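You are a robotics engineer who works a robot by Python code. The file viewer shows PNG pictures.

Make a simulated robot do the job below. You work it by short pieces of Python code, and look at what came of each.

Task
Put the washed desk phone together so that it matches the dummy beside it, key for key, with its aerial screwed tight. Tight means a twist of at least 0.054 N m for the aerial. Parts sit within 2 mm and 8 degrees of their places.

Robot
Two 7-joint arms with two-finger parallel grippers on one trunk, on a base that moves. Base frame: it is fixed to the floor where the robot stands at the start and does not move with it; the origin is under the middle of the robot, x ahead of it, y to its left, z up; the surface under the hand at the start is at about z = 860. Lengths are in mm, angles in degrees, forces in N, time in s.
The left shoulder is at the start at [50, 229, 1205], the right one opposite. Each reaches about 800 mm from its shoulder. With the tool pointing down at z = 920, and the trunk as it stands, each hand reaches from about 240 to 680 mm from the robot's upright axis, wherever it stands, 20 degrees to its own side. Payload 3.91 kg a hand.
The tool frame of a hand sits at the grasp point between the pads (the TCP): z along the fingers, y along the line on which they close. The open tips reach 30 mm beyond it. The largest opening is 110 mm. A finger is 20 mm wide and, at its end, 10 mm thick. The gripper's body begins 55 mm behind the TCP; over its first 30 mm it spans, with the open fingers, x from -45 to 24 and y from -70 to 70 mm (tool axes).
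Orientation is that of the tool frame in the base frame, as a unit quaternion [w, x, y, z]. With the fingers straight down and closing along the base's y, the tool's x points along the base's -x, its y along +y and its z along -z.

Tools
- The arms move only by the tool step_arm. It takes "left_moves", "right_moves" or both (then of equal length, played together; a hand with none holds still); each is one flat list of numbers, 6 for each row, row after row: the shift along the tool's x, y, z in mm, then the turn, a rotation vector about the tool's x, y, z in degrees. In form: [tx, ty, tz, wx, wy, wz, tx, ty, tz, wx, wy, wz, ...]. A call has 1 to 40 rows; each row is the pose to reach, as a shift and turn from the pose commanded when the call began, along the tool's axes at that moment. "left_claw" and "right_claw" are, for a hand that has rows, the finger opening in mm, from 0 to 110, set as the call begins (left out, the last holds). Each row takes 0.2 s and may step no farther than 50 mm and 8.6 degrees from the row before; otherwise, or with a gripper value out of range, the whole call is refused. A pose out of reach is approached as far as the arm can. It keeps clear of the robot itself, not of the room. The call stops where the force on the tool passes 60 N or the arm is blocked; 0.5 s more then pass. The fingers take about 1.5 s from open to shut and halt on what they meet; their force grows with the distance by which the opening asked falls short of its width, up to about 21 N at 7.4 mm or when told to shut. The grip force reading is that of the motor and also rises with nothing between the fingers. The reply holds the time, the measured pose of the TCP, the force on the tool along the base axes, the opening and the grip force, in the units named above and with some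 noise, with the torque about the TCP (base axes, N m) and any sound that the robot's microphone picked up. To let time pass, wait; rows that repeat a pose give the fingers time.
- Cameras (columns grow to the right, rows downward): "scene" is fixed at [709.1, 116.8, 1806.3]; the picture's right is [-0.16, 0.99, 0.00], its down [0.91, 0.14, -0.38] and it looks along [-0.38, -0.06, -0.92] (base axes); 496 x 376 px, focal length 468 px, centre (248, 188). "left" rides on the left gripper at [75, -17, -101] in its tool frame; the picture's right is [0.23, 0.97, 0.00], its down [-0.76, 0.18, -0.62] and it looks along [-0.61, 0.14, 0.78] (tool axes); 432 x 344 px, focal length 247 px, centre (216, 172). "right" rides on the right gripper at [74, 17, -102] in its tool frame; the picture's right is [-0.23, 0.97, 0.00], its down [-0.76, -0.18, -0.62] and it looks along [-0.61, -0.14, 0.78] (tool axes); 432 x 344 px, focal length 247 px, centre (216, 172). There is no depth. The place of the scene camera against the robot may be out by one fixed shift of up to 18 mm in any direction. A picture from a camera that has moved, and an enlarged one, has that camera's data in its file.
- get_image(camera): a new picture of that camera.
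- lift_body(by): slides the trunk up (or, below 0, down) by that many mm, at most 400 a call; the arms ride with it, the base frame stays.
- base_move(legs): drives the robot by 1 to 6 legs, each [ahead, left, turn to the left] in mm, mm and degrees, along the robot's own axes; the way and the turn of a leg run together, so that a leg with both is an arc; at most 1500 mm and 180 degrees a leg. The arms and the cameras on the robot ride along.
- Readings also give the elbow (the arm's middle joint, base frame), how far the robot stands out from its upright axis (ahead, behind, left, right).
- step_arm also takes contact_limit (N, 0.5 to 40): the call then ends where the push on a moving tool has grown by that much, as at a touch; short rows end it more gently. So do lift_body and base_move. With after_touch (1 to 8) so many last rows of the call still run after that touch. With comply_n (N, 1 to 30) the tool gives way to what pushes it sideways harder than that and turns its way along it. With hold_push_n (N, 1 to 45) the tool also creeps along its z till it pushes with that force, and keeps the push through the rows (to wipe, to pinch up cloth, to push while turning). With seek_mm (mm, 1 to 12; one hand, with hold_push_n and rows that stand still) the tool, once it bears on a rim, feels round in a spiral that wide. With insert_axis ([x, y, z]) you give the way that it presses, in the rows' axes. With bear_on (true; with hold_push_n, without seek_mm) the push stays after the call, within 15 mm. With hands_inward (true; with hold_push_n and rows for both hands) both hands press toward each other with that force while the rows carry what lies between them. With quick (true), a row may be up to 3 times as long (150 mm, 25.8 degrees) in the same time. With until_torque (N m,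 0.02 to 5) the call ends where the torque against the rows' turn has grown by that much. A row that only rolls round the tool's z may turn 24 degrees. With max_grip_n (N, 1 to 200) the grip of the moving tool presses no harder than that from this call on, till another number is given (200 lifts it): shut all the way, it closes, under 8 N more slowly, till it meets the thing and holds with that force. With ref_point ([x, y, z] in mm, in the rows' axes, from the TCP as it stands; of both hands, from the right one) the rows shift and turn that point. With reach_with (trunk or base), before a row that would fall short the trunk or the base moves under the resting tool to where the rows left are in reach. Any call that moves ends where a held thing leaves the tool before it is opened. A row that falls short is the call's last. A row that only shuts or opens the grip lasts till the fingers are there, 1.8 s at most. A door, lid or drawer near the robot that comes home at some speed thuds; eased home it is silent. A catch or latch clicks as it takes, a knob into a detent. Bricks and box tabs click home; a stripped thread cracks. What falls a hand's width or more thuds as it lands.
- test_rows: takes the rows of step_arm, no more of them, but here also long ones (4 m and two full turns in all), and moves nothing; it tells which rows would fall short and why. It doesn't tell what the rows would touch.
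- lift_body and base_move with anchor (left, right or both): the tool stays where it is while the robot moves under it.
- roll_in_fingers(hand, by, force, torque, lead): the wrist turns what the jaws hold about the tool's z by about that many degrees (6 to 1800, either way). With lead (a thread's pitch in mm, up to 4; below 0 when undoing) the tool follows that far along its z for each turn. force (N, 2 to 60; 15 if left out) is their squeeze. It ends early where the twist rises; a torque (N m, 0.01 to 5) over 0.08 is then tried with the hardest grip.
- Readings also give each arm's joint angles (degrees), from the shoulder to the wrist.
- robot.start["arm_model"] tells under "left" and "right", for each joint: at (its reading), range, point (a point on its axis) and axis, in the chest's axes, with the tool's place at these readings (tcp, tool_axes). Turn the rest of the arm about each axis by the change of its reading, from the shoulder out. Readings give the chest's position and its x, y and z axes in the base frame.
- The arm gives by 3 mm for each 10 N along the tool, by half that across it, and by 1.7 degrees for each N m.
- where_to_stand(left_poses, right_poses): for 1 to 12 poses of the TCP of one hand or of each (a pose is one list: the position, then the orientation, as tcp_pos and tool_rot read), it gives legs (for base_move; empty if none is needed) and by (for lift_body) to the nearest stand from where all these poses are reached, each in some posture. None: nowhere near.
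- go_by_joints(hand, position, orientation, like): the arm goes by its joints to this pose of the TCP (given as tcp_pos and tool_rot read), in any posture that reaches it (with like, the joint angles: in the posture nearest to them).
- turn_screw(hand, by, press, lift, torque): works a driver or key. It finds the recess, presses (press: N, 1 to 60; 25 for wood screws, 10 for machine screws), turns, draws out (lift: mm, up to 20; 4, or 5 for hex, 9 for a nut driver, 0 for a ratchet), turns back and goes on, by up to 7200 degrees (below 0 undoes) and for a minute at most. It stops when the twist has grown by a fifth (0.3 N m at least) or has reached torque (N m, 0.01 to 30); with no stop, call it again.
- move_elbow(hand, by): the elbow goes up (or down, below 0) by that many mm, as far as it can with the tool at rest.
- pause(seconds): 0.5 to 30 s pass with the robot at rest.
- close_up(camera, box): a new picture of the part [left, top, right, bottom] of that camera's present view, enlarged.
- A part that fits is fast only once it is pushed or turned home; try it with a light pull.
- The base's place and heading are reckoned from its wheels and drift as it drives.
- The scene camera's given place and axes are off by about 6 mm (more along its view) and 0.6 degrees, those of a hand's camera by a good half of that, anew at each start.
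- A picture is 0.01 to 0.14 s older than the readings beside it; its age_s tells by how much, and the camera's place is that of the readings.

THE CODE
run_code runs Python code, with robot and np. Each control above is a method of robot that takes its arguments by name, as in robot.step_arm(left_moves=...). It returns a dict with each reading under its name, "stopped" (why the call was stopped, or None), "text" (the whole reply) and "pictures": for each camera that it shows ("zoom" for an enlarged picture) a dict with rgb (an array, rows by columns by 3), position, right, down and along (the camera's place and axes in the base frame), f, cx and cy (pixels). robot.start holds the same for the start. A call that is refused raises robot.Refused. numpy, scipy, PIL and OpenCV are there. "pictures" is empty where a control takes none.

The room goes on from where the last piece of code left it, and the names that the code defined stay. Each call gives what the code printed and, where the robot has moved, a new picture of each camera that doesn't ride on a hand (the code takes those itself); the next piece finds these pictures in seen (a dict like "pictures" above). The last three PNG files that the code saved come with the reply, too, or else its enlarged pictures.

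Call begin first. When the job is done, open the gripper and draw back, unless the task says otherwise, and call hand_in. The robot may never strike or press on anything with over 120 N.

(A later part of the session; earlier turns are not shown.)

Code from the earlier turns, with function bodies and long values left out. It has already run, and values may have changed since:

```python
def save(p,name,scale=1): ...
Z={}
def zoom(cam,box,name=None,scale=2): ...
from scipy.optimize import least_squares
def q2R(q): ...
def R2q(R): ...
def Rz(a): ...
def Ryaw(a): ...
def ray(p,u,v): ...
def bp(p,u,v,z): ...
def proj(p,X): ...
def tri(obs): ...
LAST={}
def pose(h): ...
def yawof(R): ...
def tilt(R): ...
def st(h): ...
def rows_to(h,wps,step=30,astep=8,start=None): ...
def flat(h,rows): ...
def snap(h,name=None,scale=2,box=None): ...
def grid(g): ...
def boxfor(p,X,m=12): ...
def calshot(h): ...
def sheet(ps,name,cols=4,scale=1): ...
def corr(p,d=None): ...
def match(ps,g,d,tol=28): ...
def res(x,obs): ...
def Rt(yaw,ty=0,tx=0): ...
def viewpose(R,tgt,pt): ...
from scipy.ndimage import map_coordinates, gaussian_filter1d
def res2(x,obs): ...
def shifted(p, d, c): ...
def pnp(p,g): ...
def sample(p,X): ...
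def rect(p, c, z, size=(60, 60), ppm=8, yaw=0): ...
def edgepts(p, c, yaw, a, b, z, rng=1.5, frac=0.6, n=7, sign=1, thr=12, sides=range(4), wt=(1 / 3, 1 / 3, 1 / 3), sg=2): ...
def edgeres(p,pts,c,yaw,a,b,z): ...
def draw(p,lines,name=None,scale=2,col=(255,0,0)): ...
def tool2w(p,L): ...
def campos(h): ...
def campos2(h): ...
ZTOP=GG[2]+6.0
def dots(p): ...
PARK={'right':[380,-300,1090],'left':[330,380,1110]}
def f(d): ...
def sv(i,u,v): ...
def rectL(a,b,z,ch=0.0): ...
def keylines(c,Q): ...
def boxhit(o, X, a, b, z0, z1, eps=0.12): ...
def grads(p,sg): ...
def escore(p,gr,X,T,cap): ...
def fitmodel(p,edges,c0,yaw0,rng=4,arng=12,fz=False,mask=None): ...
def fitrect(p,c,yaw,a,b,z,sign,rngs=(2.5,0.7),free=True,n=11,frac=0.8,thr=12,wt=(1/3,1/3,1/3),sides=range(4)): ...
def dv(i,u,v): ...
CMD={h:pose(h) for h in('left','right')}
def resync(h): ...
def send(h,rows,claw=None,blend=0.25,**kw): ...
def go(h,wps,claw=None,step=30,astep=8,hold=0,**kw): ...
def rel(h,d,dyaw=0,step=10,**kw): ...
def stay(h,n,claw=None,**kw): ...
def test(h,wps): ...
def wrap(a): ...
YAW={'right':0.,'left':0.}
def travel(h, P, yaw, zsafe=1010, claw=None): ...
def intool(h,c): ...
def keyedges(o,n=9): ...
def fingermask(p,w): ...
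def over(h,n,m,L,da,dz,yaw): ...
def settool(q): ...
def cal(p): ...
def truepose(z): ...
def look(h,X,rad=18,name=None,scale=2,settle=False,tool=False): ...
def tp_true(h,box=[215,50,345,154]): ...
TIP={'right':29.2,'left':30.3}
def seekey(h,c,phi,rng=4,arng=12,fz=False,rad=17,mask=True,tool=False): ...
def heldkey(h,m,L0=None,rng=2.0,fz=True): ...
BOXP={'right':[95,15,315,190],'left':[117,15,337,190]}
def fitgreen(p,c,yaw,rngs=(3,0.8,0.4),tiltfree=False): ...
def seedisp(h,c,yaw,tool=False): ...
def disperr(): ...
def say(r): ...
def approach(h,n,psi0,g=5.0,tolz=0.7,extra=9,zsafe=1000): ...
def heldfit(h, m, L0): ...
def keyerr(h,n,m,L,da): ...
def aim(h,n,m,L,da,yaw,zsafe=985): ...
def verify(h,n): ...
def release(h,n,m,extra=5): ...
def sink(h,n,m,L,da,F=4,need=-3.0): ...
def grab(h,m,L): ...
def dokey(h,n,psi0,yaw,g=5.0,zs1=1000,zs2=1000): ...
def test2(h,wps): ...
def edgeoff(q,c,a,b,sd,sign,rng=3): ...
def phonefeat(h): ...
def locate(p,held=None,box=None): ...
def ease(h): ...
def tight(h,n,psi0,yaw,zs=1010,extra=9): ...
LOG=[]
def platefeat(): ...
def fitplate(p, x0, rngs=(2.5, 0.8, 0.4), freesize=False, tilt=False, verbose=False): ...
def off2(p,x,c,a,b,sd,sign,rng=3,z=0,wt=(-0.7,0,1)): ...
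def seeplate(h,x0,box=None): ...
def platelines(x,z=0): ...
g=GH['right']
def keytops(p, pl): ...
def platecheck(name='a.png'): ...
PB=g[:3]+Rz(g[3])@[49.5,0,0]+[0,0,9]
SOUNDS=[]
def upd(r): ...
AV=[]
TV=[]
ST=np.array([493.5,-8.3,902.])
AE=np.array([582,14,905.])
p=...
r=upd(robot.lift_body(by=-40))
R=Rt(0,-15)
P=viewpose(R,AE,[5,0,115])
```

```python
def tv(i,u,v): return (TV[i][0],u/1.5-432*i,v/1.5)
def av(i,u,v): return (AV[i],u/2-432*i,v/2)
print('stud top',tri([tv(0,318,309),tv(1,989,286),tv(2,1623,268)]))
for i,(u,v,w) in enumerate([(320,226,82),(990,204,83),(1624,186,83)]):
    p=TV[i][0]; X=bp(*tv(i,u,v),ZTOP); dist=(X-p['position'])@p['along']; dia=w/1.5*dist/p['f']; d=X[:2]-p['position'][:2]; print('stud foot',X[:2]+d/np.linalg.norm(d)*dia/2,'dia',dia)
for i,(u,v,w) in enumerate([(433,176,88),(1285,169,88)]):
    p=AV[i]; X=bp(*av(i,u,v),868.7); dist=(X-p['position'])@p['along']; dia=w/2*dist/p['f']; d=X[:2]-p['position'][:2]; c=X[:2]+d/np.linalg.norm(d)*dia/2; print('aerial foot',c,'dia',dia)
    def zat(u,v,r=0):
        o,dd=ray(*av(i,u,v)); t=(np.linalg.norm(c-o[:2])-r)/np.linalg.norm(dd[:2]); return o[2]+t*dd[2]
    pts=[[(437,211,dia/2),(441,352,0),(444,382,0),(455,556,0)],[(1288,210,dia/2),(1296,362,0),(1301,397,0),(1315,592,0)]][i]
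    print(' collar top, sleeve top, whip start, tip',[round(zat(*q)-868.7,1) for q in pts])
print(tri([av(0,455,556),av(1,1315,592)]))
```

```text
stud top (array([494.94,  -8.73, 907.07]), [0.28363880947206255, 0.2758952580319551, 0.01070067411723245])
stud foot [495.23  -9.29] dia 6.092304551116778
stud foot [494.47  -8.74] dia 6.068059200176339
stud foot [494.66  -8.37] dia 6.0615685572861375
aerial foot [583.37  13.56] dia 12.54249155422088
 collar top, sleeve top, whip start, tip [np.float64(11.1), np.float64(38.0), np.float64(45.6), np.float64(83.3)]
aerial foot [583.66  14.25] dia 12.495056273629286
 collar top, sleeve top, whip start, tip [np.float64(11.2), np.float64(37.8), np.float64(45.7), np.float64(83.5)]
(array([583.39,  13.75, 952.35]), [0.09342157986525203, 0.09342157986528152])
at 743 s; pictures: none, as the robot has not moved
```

```python
AR=6.25; ZM=868.7
def circpts(p,c,r,a0,span,rng,wt,sign,thr=10,n=21):
    out=[]; t=np.arange(-rng,rng+1e-6,0.04)
    for a in np.radians(a0+np.linspace(-span,span,n)):
        u=np.array([np.cos(a),np.sin(a),0]); X=np.array(c)+np.outer(r+t,u); I=sample(p,X)@np.array(wt)
        if np.isnan(I).any(): continue
        g_=gaussian_filter1d(I,2.5,order=1)/0.04*sign; k=np.argmax(g_)
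        if g_[k]>thr and 2<k<len(t)-3: out.append(X[k])
    return np.array(out)
def fitcirc(p,c,r,span=60,wt=(1,0,-0.5),sign=1,rngs=(2.5,0.7),full=False):
    c=np.array(c,float)
    for rg in rngs:
        d=p['position']-c; X=circpts(p,c,r,np.degrees(np.arctan2(d[1],d[0])),span,rg,wt,sign)
        s=least_squares(lambda y: np.linalg.norm(X[:,:2]-y,axis=1)-r,c[:2],loss='cauchy',f_scale=0.15); c[:2]=s.x
    return c,int((abs(s.fun)<0.15).sum())
def circ(c,r): a=np.linspace(0,2*np.pi,49); return np.array(c)+np.stack([r*np.cos(a),r*np.sin(a),0*a],1)
def seeaer(h,c,tool=False):
    p=look(h,c,rad=16,tool=tool)
    if tool: c=p['tp']+p['tR']@c
    c,n=fitcirc(p,c,AR); L=p['tR'].T@(c-p['tp']); print('  collar top',c,n,'in tool',L)
    LOG.append(draw(p,[circ(c,AR),(circ(c-[0,0,11.1],AR),(0,255,0))],scale=1)); return c,L,p
LOG=[]; AC=np.array([583.5,13.85,ZM+11.1])
print(test2('right',[([583.5,13.85,1010],-30),([583.5,13.85,914],-30),([583.5,13.85,980],-30),([494.8,-8.75,980],40),([494.8,-8.75,945],40),([494.8,-8.75,945],-200)]))
travel('right',[AC[0],AC[1],1000],-30,zsafe=1030,claw=34); stay('right',1)
c,L,p=seeaer('right',AC); rel('right',np.r_[(p['tR']@L)[:2],0],hold=1)
go('right',[([CMD['right'][0][0],CMD['right'][0][1],ZM+16+TIP['right']],CMD['right'][1],8)],hold=1,contact_limit=4); st('right')
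for i in range(10):
    c,L,p=seeaer('right',AC); e=L-[0,0.1,TIP['right']+4.9]
    if abs(e[0])<0.35 and abs(e[1])<0.5 and abs(e[2])<1.5: break
    rel('right',p['tR']@e*0.7,hold=1)
sheet(LOG[:1]+LOG[-1:],'a.png',2,2)
```

```text
every row is in reach
  collar top [582.61  14.8  879.8 ] 21 in tool [ -0.72  -1.88 119.91]
right t 749.0 p [584.   11.9 913.7] yaw -29.91 tilt [0.25 0.05] F [-0.4, 0.1, 0.6] T [0.01, 0.01, 0.01] w 33.9 0.0 stop None
  collar top [582.89  14.45 879.8 ] 21 in tool [ 1.77  2.15 34.01]
  collar top [583.29  13.79 879.8 ] 21 in tool [ 1.27  0.45 34.54]
  collar top [583.4   13.29 879.8 ] 21 in tool [ 0.04  0.91 35.61]
  collar top [582.9   14.86 879.8 ] 21 in tool [ 0.22  0.35 32.81]
at 751 s; pictures: scene, a.png
```

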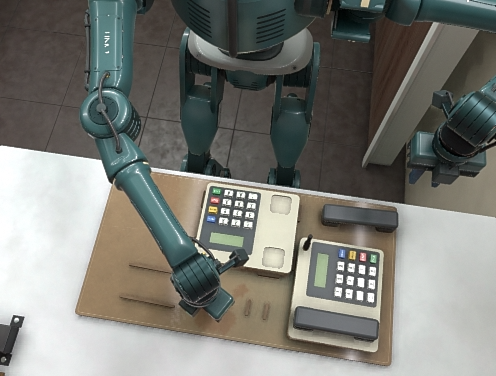

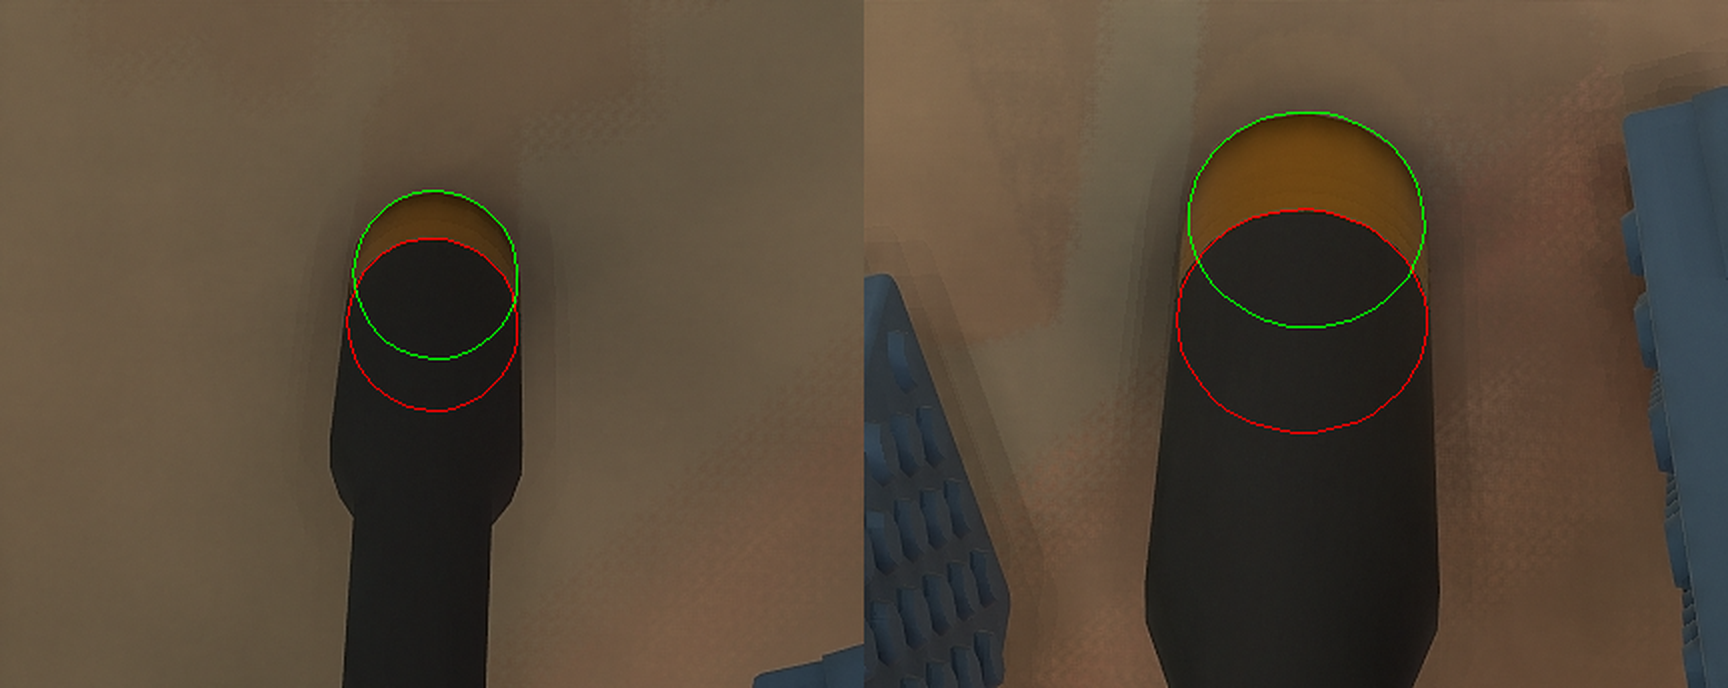

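```python
zr=pose('right')[0][2]-AC[2]; zc=CMD['right'][0][2]-AC[2]; print(zr,zc,L[2]); LZ=(zr+zc+2*L[2])/4
stay('right',1,claw=0); stay('right',2); st('right')
LOG=[]; rel('right',[0,0,15],step=5,hold=1); c,LA,p=seeaer('right',np.array([0,0.1,LZ]),tool=True)
STT=np.array([494.8,-8.75,907.0]); foot=LA+[0,0,11.1]
cz=STT[2]+7+foot[2]; c_=CMD['right'][0]
go('right',[([c_[0],c_[1],cz+14],CMD['right'][1],12),([STT[0],STT[1],cz+14],Ryaw(40),15),(np.r_[STT[:2]-(Ryaw(40)@foot)[:2],cz],Ryaw(40),5)],hold=2); YAW['right']=40; st('right')
c,LA,p=seeaer('right',LA,tool=True)
p=look('right',foot+[0,0,8],rad=16,tool=True); draw(p,[circ(STT-[0,0,8.1],3.03),circ(STT,2),(circ(p['tp']+p['tR']@foot,AR),(0,255,0))],'b.png')
sheet(LOG,'a.png',2,1.5)
```

```text
32.69999999999993 33.31439679498135 32.8138983825454
right t 751.8 p [582.1  14.  912.4] yaw -29.91 tilt [0.25 0.05] F [-0.8, -0.3, 0.3] T [0.05, 0.02, 0.02] w 11.9 21.1 stop None
  collar top [584.86  13.6  894.17] 18 in tool [ 0.14  0.18 32.91]
right t 756.4 p [496.6 -10.9 956. ] yaw 40.13 tilt [ 0.04 -0.11] F [0.5, -0.6, -0.8] T [0.0, 0.02, 0.04] w 11.9 20.5 stop None
  collar top [496.72 -11.77 922.88] 18 in tool [ 0.12  0.16 32.9 ]
at 756 s; pictures: scene, b.png, a.png
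```

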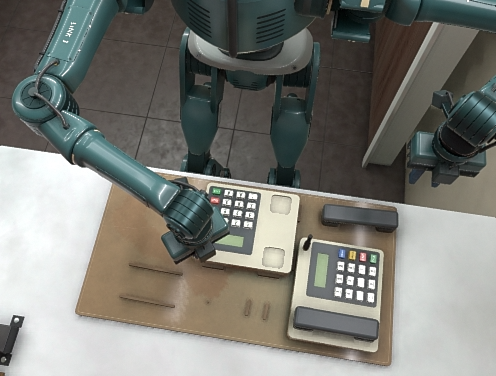

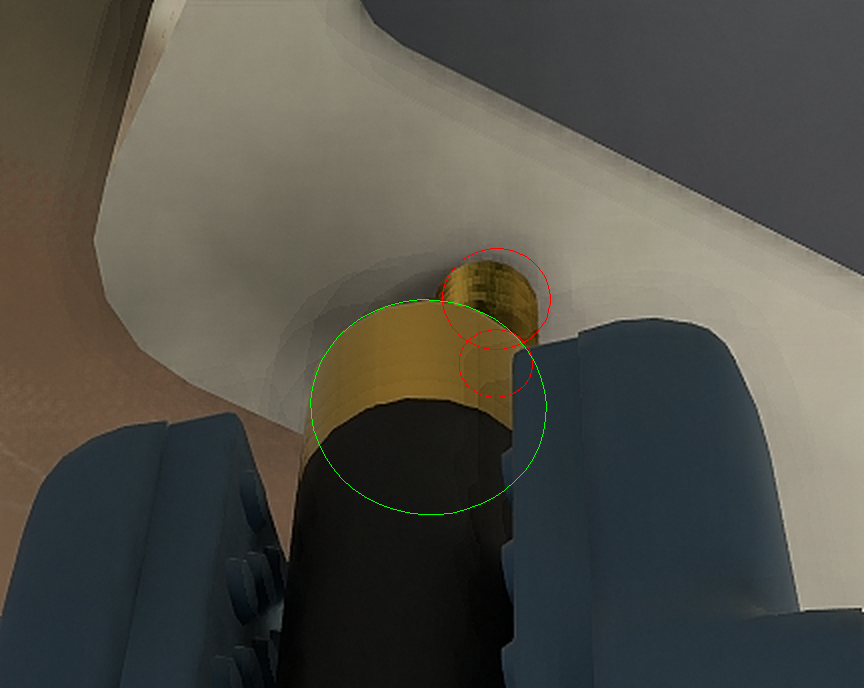

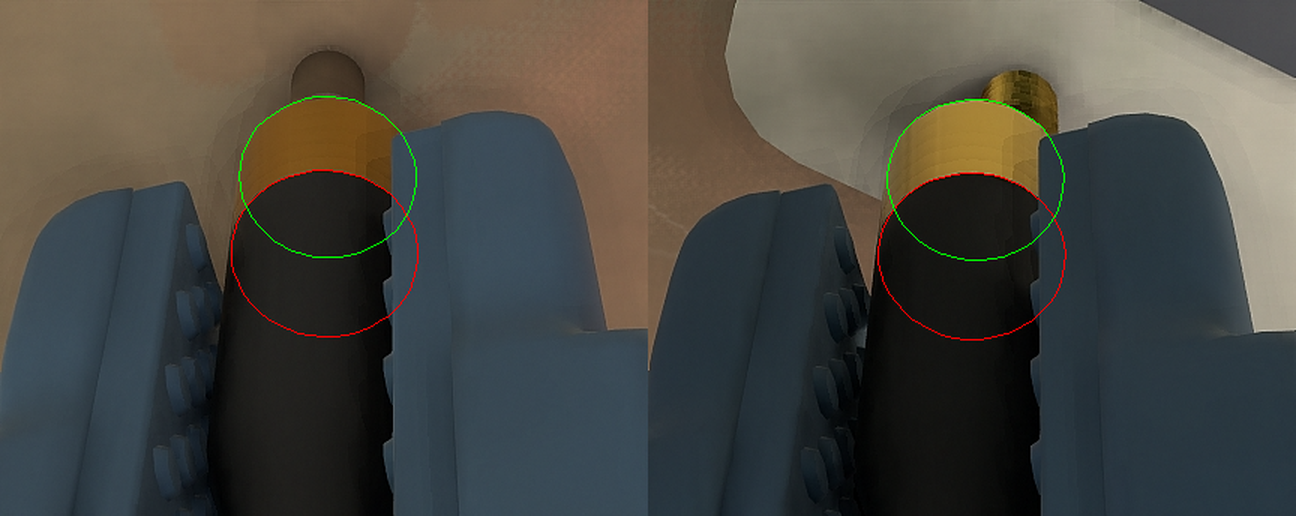

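```python
def studerr(guess=None):
    p=look('right',foot+[0,0,8],rad=14,tool=True); c0=np.r_[STT[:2],ZTOP]
    c,n=fitcirc(p,c0,3.03,span=55,wt=(0,0,1),sign=1,rngs=(2.0,0.6)); f=p['tp']+p['tR']@foot; e=f-c-[0,0,8.1]
    print('  stud',c,n,'foot vs stud top',e,'reading z',pose('right')[0][2]-foot[2]-STT[2])
    draw(p,[circ(c,3.03),(circ(f,AR),(0,255,0))],'a.png'); return e,n
for i in range(12):
    e,n=studerr()
    if n<10: raise RuntimeError
    if abs(e[0])<0.4 and abs(e[1])<0.4 and e[2]<4.5: break
    rel('right',(-e+[0,0,3.3])*(0.9 if i==0 else 0.7),hold=1)
```

```text
stud [495.74  -8.93 898.91] 18 foot vs stud top [ 0.97 -2.82  4.78] reading z 4.992751568118024
  stud [495.26  -8.16 898.91] 18 foot vs stud top [ 0.04 -0.91  3.19] reading z 4.092751568118047
  stud [494.34  -8.41 898.91] 17 foot vs stud top [-0.72  0.1   4.29] reading z 2.7927515681179784
  stud [495.98  -9.27 898.91] 17 foot vs stud top [-0.64  0.8   5.19] reading z 4.592751568118047
  stud [495.02  -8.14 898.91] 19 foot vs stud top [0.25 0.17 2.2 ] reading z 1.8927515681180012
at 759 s; pictures: scene, a.png
```

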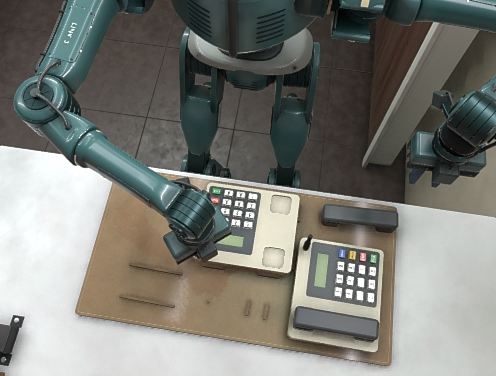

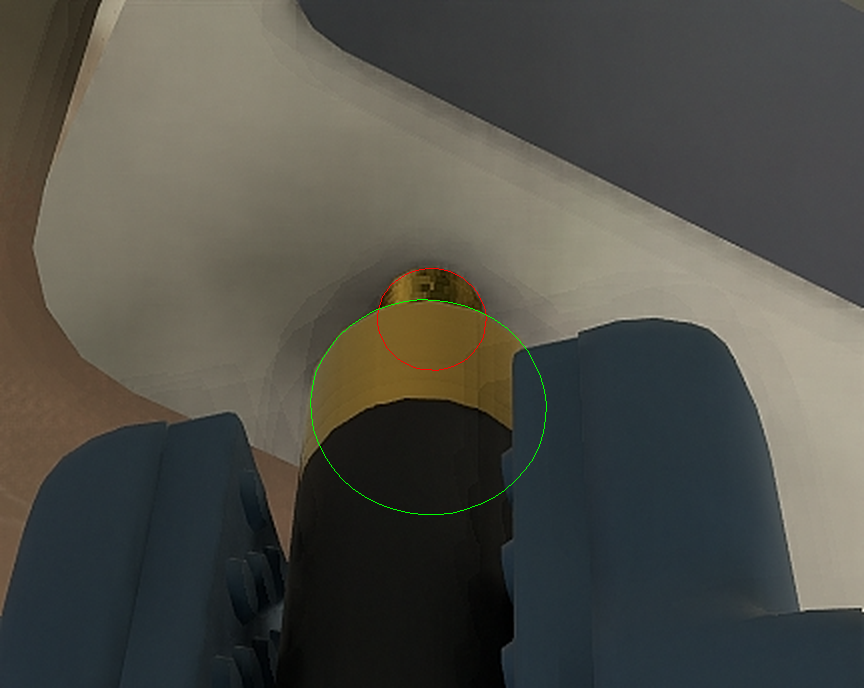

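```python
def aerz():
    p=look('right',foot+[0,0,3],rad=16,tool=True); f=p['tp']+p['tR']@foot
    print('  foot over phone: camera %.2f reading %.2f'%(f[2]-ZTOP,pose('right')[0][2]-foot[2]-ZTOP),'xy',f[:2]); return p
r=stay('right',10,hold_push_n=3); say(r); st('right'); p=aerz(); save(p,'a.png',2)
print(r['text'])
```

```text
right t 760.8 p [494.2  -8.9 947.1] yaw 40.13 tilt [0.11 0.04] F [-3.6, -1.0, 3.0] T [0.06, -0.11, -0.01] w 11.9 21.1 stop None
  foot over phone: camera 4.75 reading 4.19 xy [493.95  -8.72]
t: 760.8
left_tcp_pos: [329.3, 380.2, 1066.7]
left_tool_rot: [0.0, 0.002, 1.0, -0.001]
left_contact_force: [0.5, 0.2, 0.3]
left_mean force: [0.1, -0.07, 0.07]
left_ft_torque: [-0.01, -0.03, -0.01]
left_gripper_width: 29.9
left_gripper_force: 0.0
left_joint angles: [79.3, 88.2, -67.1, 123.7, 96.5, -100.3, 35.8]
left_elbow: [76.7, 536.0, 1198.6]
right_tcp_pos: [494.2, -8.9, 947.1]
right_tool_rot: [0.001, -0.343, 0.939, 0.0]
right_contact_force: [-3.6, -1.0, 3.0]
right_mean force: [-0.27, -0.48, 1.04]
right_ft_torque: [0.06, -0.11, -0.01]
right_gripper_width: 11.9
right_gripper_force: 21.1
right_joint angles: [83.2, 11.9, -91.6, 77.6, -95.8, 85.7, -154.0]
right_elbow: [355.1, -274.1, 1158.6]
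right joints allow a turn about the tool's z of: [330.0, -10.0]
trunk travel left (down, up): [-417.0, 86.0]
robot x, y, heading: [0.2, 2.2, 0.0]
stands out: [549.0, 295.0, 600.0, 333.0]
chest position: [-0.7, 0.2, 1198.0]
chest axes: [[1.0, 0.0, 0.0004], [0.0, 1.0, 0.0001], [-0.0004, -0.0001, 1.0]]
at 761 s; pictures: scene, a.png
```

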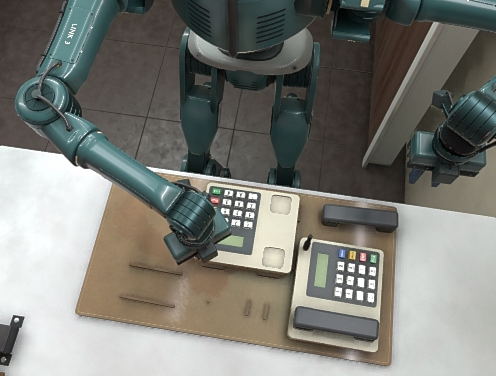

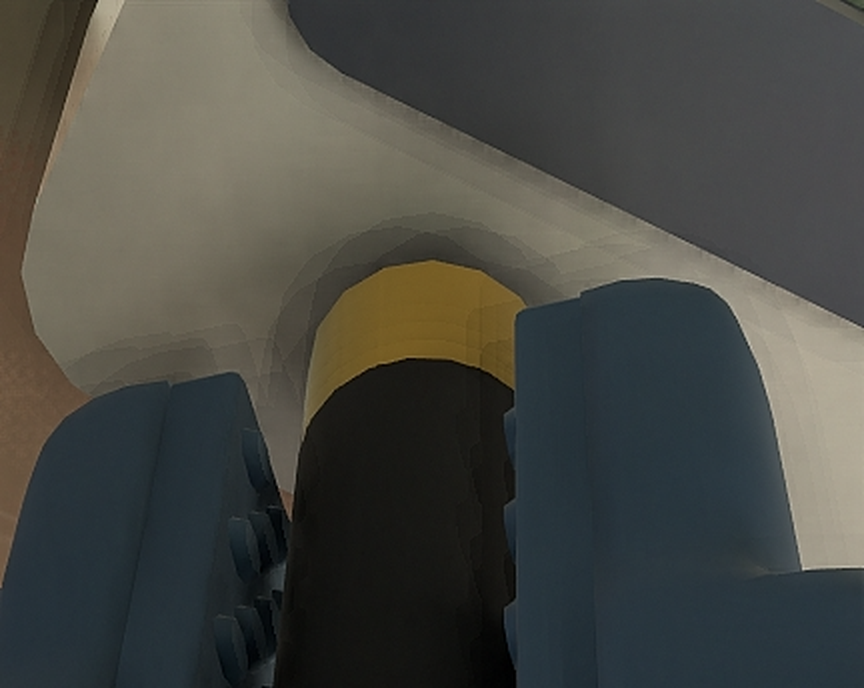

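```python
def twist(h,deg,step=12,hold=0,**kw):
    p,R=CMD[h]; n=int(np.ceil(abs(deg)/step)); rows=[(p,Rz(-deg*i/n)@R) for i in list(range(1,n+1))+[n]*hold]
    r=send(h,rows,**kw); YAW[h]=YAW[h]-deg+wrap(yawof(pose(h)[1])-(YAW[h]-deg)); return r
for k in range(3):
    r=twist('right',80,hold_push_n=3,until_torque=0.08); say(r); st('right'); p=aerz()
    if r['stopped']: break
save(p,'a.png',2)
```

```text
right t 762.7 p [494.3  -9.2 946.8] yaw -40.13 tilt [-0.04 -0.11] F [-3.5, -1.3, 2.5] T [-0.02, -0.07, 0.02] w 11.9 21.2 stop None
  foot over phone: camera 2.68 reading 3.89 xy [494.14  -8.13]
right t 764.6 p [494.   -9.2 946.6] yaw -120.15 tilt [-0.2  -0.11] F [-3.1, -0.8, 1.9] T [-0.04, -0.04, -0.01] w 11.9 20.8 stop None
  foot over phone: camera 4.37 reading 3.69 xy [494.78  -8.31]
right t 766.4 p [495.1  -9.3 945.4] yaw 159.96 tilt [-0.11  0.02] F [-2.3, -1.0, 2.6] T [-0.04, -0.01, -0.04] w 11.9 21.4 stop None
  foot over phone: camera 2.46 reading 2.49 xy [494.72  -9.11]
at 766 s; pictures: scene, a.png
```

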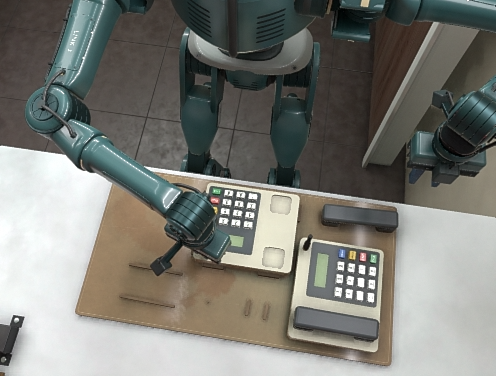

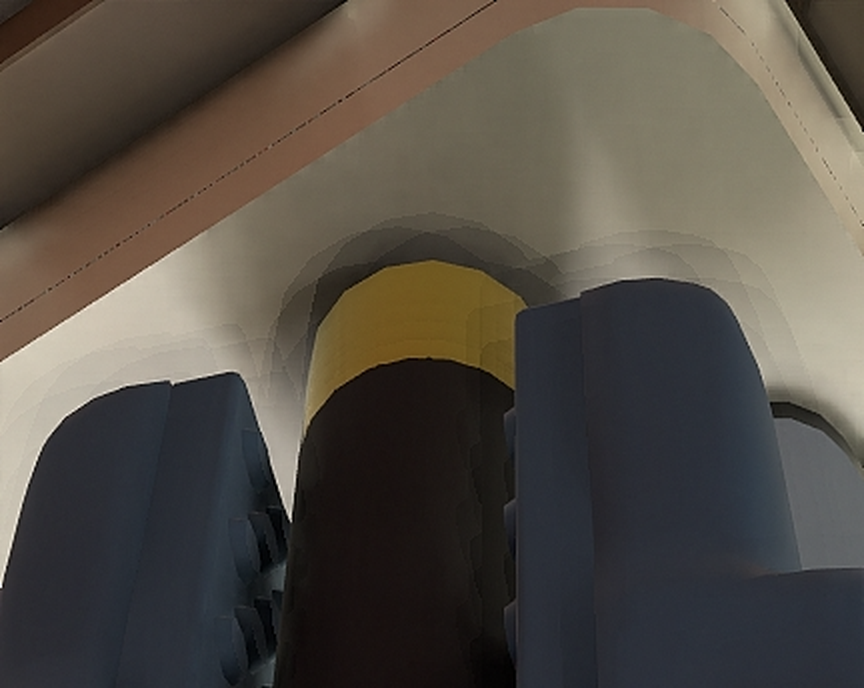

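```python
r=upd(robot.roll_in_fingers(hand='right',by=720,force=15,torque=0.05,lead=1.0)); resync('right'); print(r['text']); 
p=aerz(); save(p,'a.png',2)
```

```text
t: 807.9
left_tcp_pos: [329.6, 380.3, 1066.7]
left_tool_rot: [0.0, 0.002, 1.0, -0.001]
left_contact_force: [-0.6, -0.8, 0.3]
left_mean force: [-0.24, -0.25, 0.02]
left_ft_torque: [-0.03, 0.02, 0.04]
left_gripper_width: 29.9
left_gripper_force: 0.0
left_joint angles: [79.3, 88.2, -67.1, 123.7, 96.5, -100.3, 35.8]
left_elbow: [76.7, 536.0, 1198.6]
right_tcp_pos: [494.7, -9.2, 943.1]
right_tool_rot: [-0.006, 0.984, -0.18, 0.004]
right_contact_force: [-0.2, 0.0, 0.4]
right_mean force: [-0.08, -0.44, -0.2]
right_ft_torque: [-0.02, -0.04, -0.02]
right_gripper_width: 20.4
right_gripper_force: 0.1
right_joint angles: [78.1, 12.3, -84.7, 78.5, -102.1, 89.6, 86.3]
right_elbow: [351.7, -275.3, 1135.9]
trunk travel left (down, up): [-418.0, 85.0]
robot x, y, heading: [0.2, 2.2, 0.0]
stands out: [582.0, 295.0, 600.0, 337.0]
chest position: [-0.3, 0.3, 1198.0]
chest axes: [[1.0, 0.0, 0.0], [0.0, 1.0, 0.0], [0.0, 0.0, 1.0]]
fingers rolled: 720.0
strokes: 5
  foot over phone: camera 1.55 reading 0.19 xy [495.62  -7.68]
at 808 s; pictures: scene, a.png
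```

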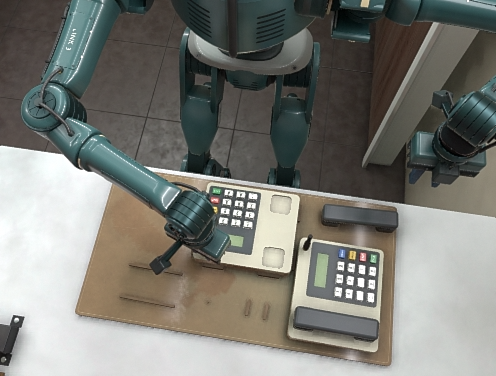

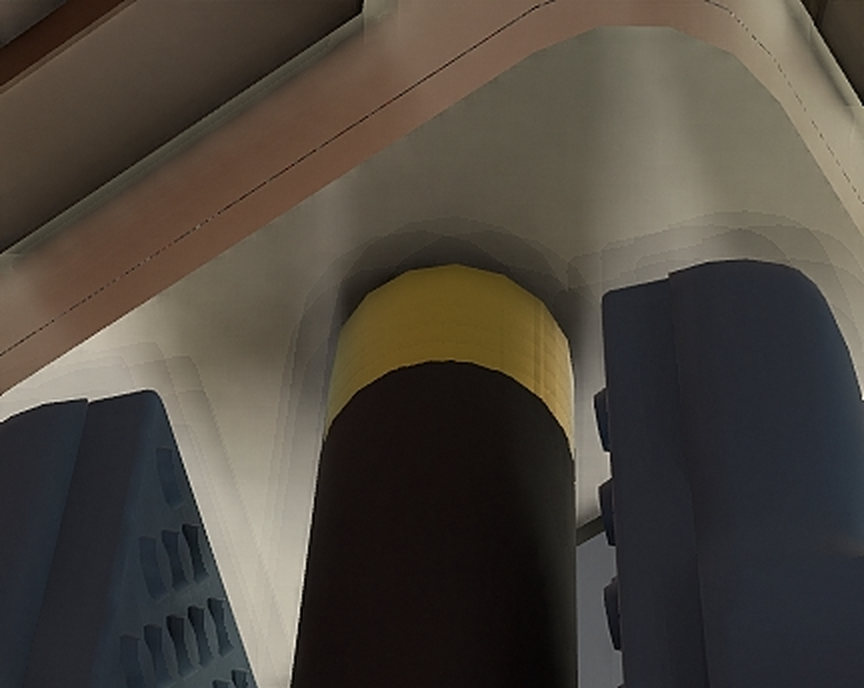

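```python
def centre():
    for i in range(8):
        p=look('right',LA,rad=16,tool=True); c0=np.r_[STT[:2],ZTOP+GAP+11.1]; c,n=fitcirc(p,c0,AR); L=p['tR'].T@(c-p['tp']); print('  collar',c,n,'in tool',L)
        e=L-[0,0.1,L[2]]
        if abs(e[0])<0.5 and abs(e[1])<0.4: break
        rel('right',p['tR']@e*0.7,hold=1)
GAP=1.5; centre()
r=upd(robot.roll_in_fingers(hand='right',by=900,force=15,torque=0.06,lead=1.0)); resync('right'); print(r['text'].split('chest axes')[1]); st('right')
p=aerz(); save(p,'a.png',2)
```

```text
collar [494.73  -8.55 911.51] 21 in tool [-0.32  1.17 32.94]
  collar [494.5   -7.92 911.51] 21 in tool [-0.47 -0.5  33.84]
  collar [495.14  -9.52 911.51] 21 in tool [ 0.79  0.61 32.4 ]
  collar [494.52  -9.62 911.51] 21 in tool [-0.03  1.24 32.19]
  collar [494.1  -10.71 911.51] 21 in tool [-0.79  0.33 32.78]
  collar [493.84  -9.74 911.51] 21 in tool [-0.36 -0.35 32.74]
  collar [495.76  -8.98 911.51] 21 in tool [ 1.67  0.23 30.99]
  collar [495.53  -9.76 911.51] 21 in tool [-0.42  0.4  31.25]
: [[1.0, 0.0, 0.0], [0.0, 1.0, 0.0], [0.0, 0.0, 1.0]]
fingers rolled: 457.0
strokes: 5
stopped: the twist at the wrist rose to the torque asked for
right t 849.4 p [492.8  -8.9 940.3] yaw -69.48 tilt [0.02 0.83] F [0.9, 0.0, 0.1] T [0.01, 0.0, 0.02] w 21.2 0.0 stop the twist at the wrist rose to the torque asked for
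  foot over phone: camera -1.39 reading -2.61 xy [494.87  -8.5 ]
at 849 s; pictures: scene, a.png
```

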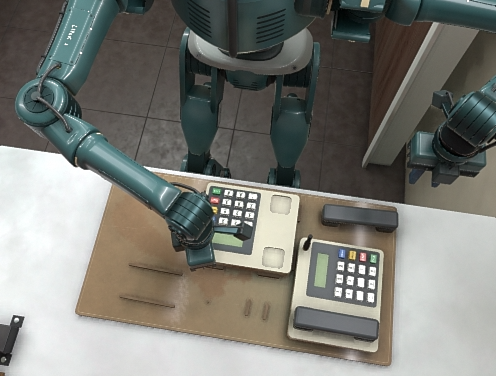

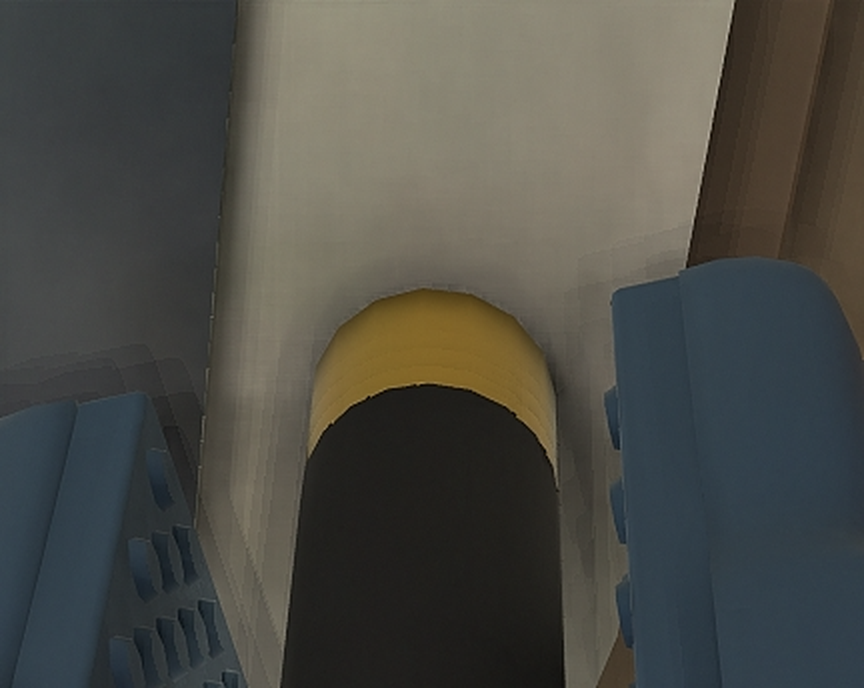

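```python
YAW['right']=yawof(pose('right')[1]); P,R=CMD['right']; cax=np.array([0,0,LA[2]]); Rv=Ryaw(YAW['right'])
go('right',[(P+R@cax-Rv@cax+[0,0,1],Rv)],hold=1); GAP=0; centre()
def tq(n=16):
    T=[];F=[]
    for i in range(n):
        r=upd(robot.pause(seconds=0.5)); T.append(r['right_ft_torque']); F.append(r['right_mean force'])
    T=np.array(T); return T.mean(0),T[:,2].std()/np.sqrt(n),np.mean(F,0)
t_open=tq(24); print('open',np.round(t_open[0],4),t_open[1:])
np.set_printoptions(precision=3)
stay('right',1,claw=0); stay('right',2); st('right'); print('shut',tq())
ims=[look('right',LA+[0,0,5],rad=9,tool=True)]; y0=yawof(ims[0]['tR'])
for k in range(12):
    r=twist('right',1.0,hold=1); t=tq(12); p=look('right',LA+[0,0,5],rad=9,tool=True); print('turned %.2f'%(y0-yawof(p['tR'])),t)
    if t[0][2]-t_open[0][2]>0.066: break
ims.append(p); sheet(ims,'a.png',2,2)
```

```text
collar [495.99  -9.09 910.01] 21 in tool [-0.85  0.18 32.89]
  collar [496.06  -9.17 910.01] 21 in tool [-0.69  0.19 32.85]
  collar [494.99  -7.95 910.01] 21 in tool [ 0.34  0.37 32.82]
open [-0.  0. -0.] (np.float64(0.003315926773975923), array([-0.04,  0.06, -0.04]))
right t 864.1 p [494.6 -10.4 942.7] yaw -69.38 tilt [ 0.188 -0.13 ] F [-1.6, -0.4, 0.6] T [-0.03, 0.02, 0.07] w 11.8 21.3 stop None
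shut (array([-0.026,  0.049,  0.024]), np.float64(0.005075119302784911), array([-1.364, -1.192, -0.066]))
turned 0.93 (array([-0.012, -0.004,  0.059]), np.float64(0.0062869279431979315), array([-0.19 , -0.154,  0.001]))
turned 1.99 (array([-0.005,  0.001,  0.055]), np.float64(0.00982485510212633), array([0.036, 0.109, 0.041]))
turned 2.90 (array([0.008, 0.001, 0.059]), np.float64(0.007496140982507576), array([-0.019, -0.014, -0.008]))
turned 4.06 (array([-0.021,  0.005,  0.066]), np.float64(0.006286927943197931), array([-0.053, -0.006,  0.016]))
at 899 s; pictures: scene, a.png
```

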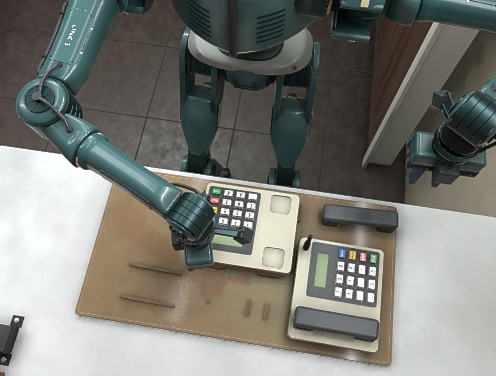

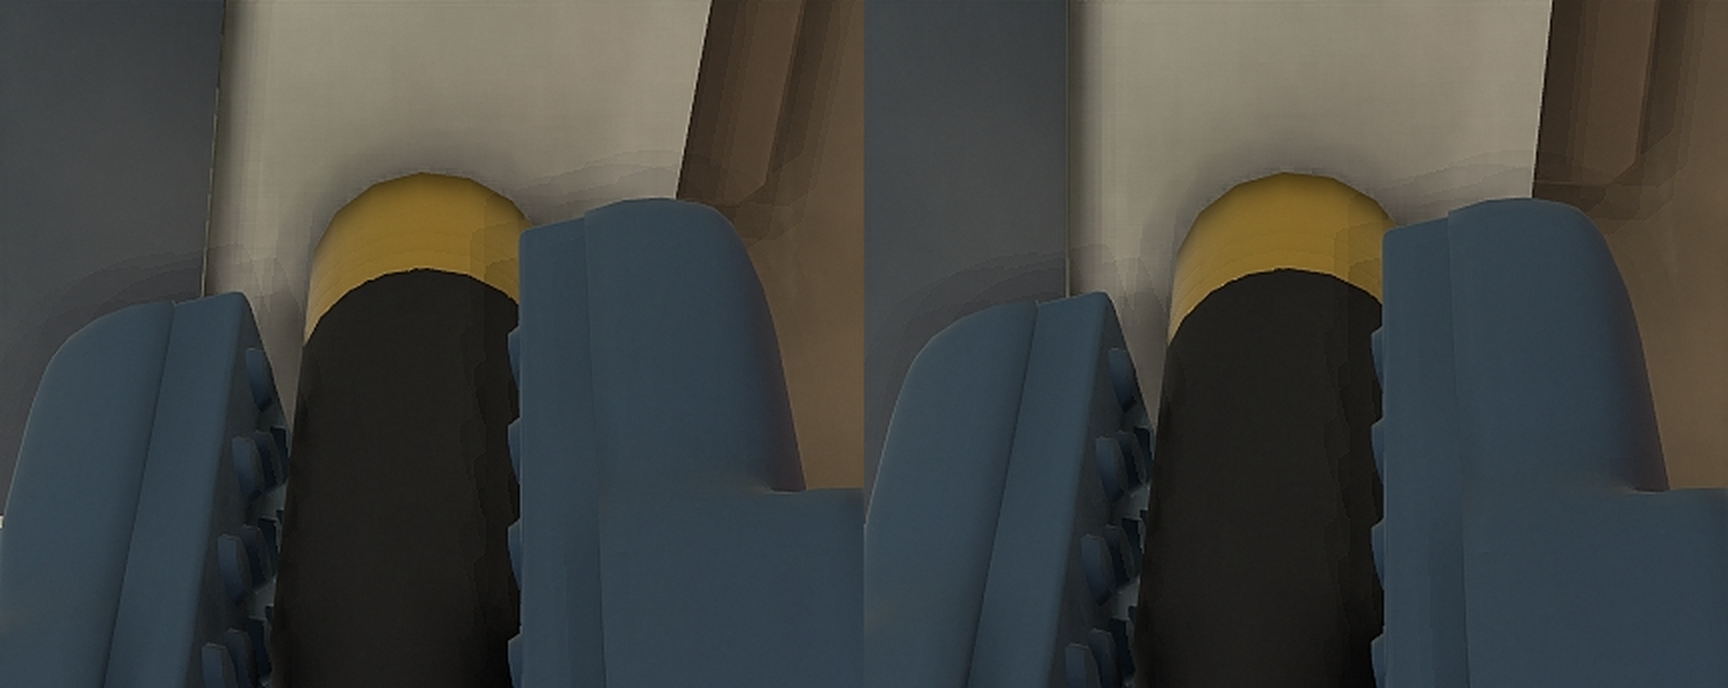

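```python
hist=[]
for k in range(12):
    r=twist('right',2.0,hold=1); t=tq(16); p=look('right',LA+[0,0,5],rad=9,tool=True); a=y0-yawof(p['tR']); print('turned %.2f'%a,t); hist.append((a,t[0][2]))
    if len(hist)>=2 and (hist[-1][1]+hist[-2][1])/2>0.074 or t[0][2]>0.085: break
print('final',tq(40)); sheet([ims[0],p],'a.png',2,2); print(SOUNDS)
```

```text
turned 5.90 (array([-0.003, -0.035,  0.037]), np.float64(0.007588990277863057), array([ 2.29 , -0.429,  0.31 ]))
turned 7.92 (array([-0.001,  0.009,  0.055]), np.float64(0.007342087577794207), array([ 0.156, -0.128,  0.077]))
turned 9.93 (array([-0.001,  0.005,  0.063]), np.float64(0.007421463804398698), array([-0.046,  0.046, -0.038]))
turned 11.86 (array([-0.002,  0.009,  0.076]), np.float64(0.010303025951146585), array([-0.125, -0.016, -0.057]))
turned 13.77 (array([-0.002,  0.034,  0.089]), np.float64(0.005787580992953793), array([-2.297, -1.068,  0.127]))
final (array([-0.009,  0.04 ,  0.041]), np.float64(0.004091912755668185), array([-2.347, -0.835,  0.032]))
[]
at 962 s; pictures: scene, a.png
```

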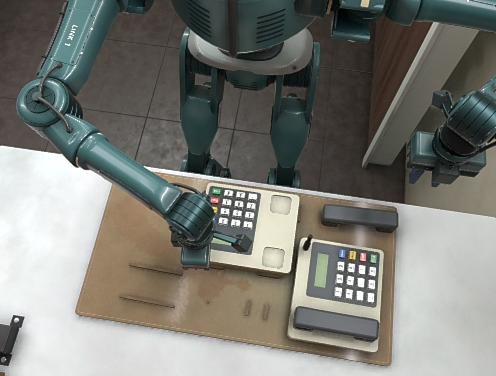

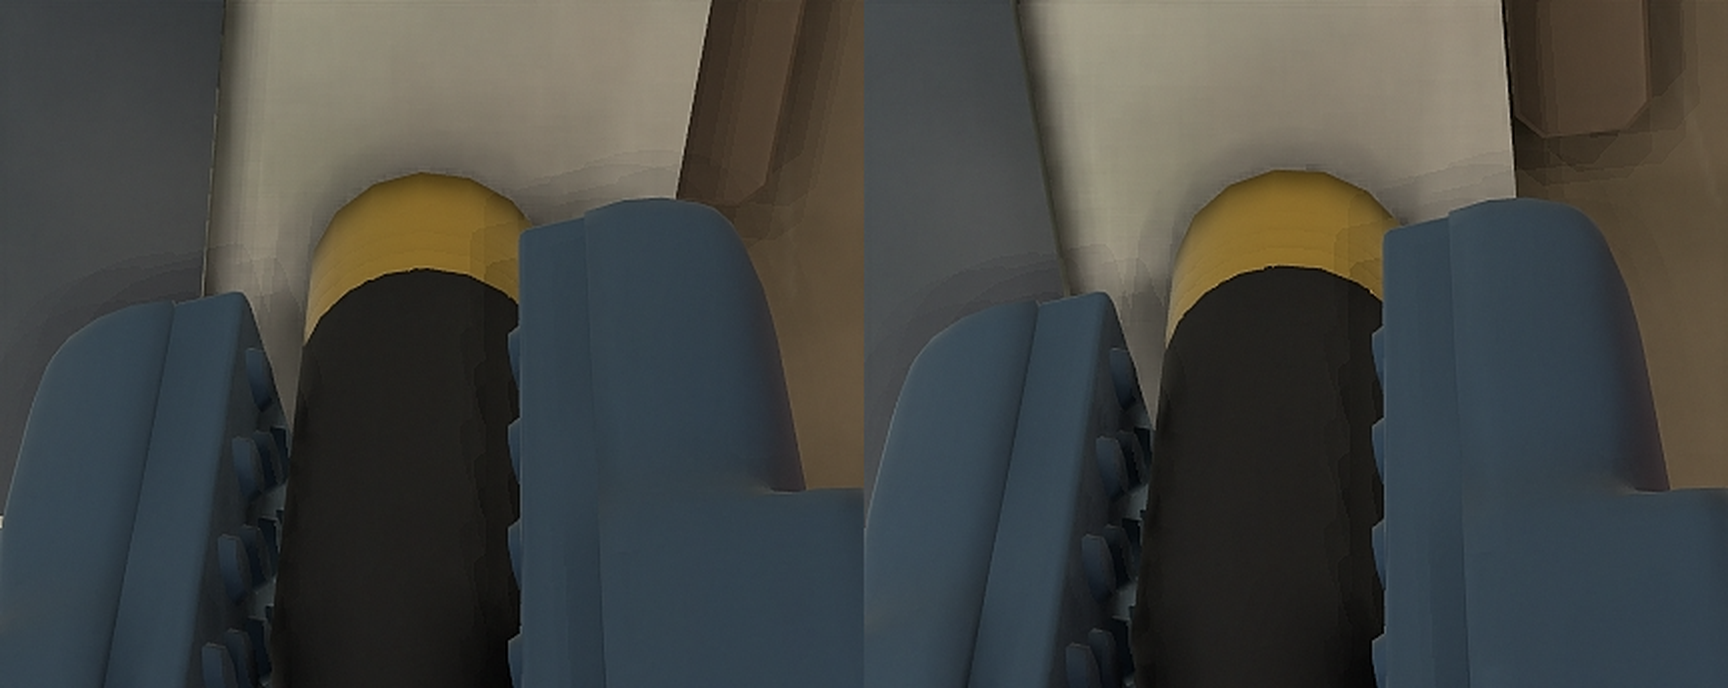

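```python
np.set_printoptions(precision=2)
r=stay('right',3,claw=34); st('right')
rel('right',[0,0,100],step=12,hold=1); st('right')
travel('right',PARK['right'],0,zsafe=1060,claw=30)
Z['hs2']=zoom('scene',[310,190,410,265],'a.png'); Z['dh']=zoom('scene',[285,290,390,360],'b.png'); zoom('scene',[180,170,310,290],'c.png')
ps=corr(Z['hs2']); print([bp(ps,u/2,v/2,905) for u,v in [(140,140),(876,215),(868,385),(125,305)]])
```

```text
right t 963.4 p [493.8 -10.5 942. ] yaw -83.68 tilt [ 0.09 -0.08] F [0.1, 0.3, 0.2] T [0.0, 0.03, -0.03] w 34.1 0.0 stop None
right t 965.8 p [ 493.7   -9.6 1043.8] yaw -83.68 tilt [0. 0.] F [0.9, 0.8, -0.7] T [0.01, -0.01, 0.03] w 34.1 0.0 stop None
Traceback (most recent call last):
  File "code80", line 7, in <module>
    ps=corr(Z['hs2']); print([bp(ps,u/2,v/2,905) for u,v in [(140,140),(876,215),(868,385),(125,305)]])
  File "code10", line 19, in corr
    d=DEL[p['h']] if d is None else d
          ~^^^^^
KeyError: 'h'
at 969 s; pictures: scene, a.png, b.png, c.png
```

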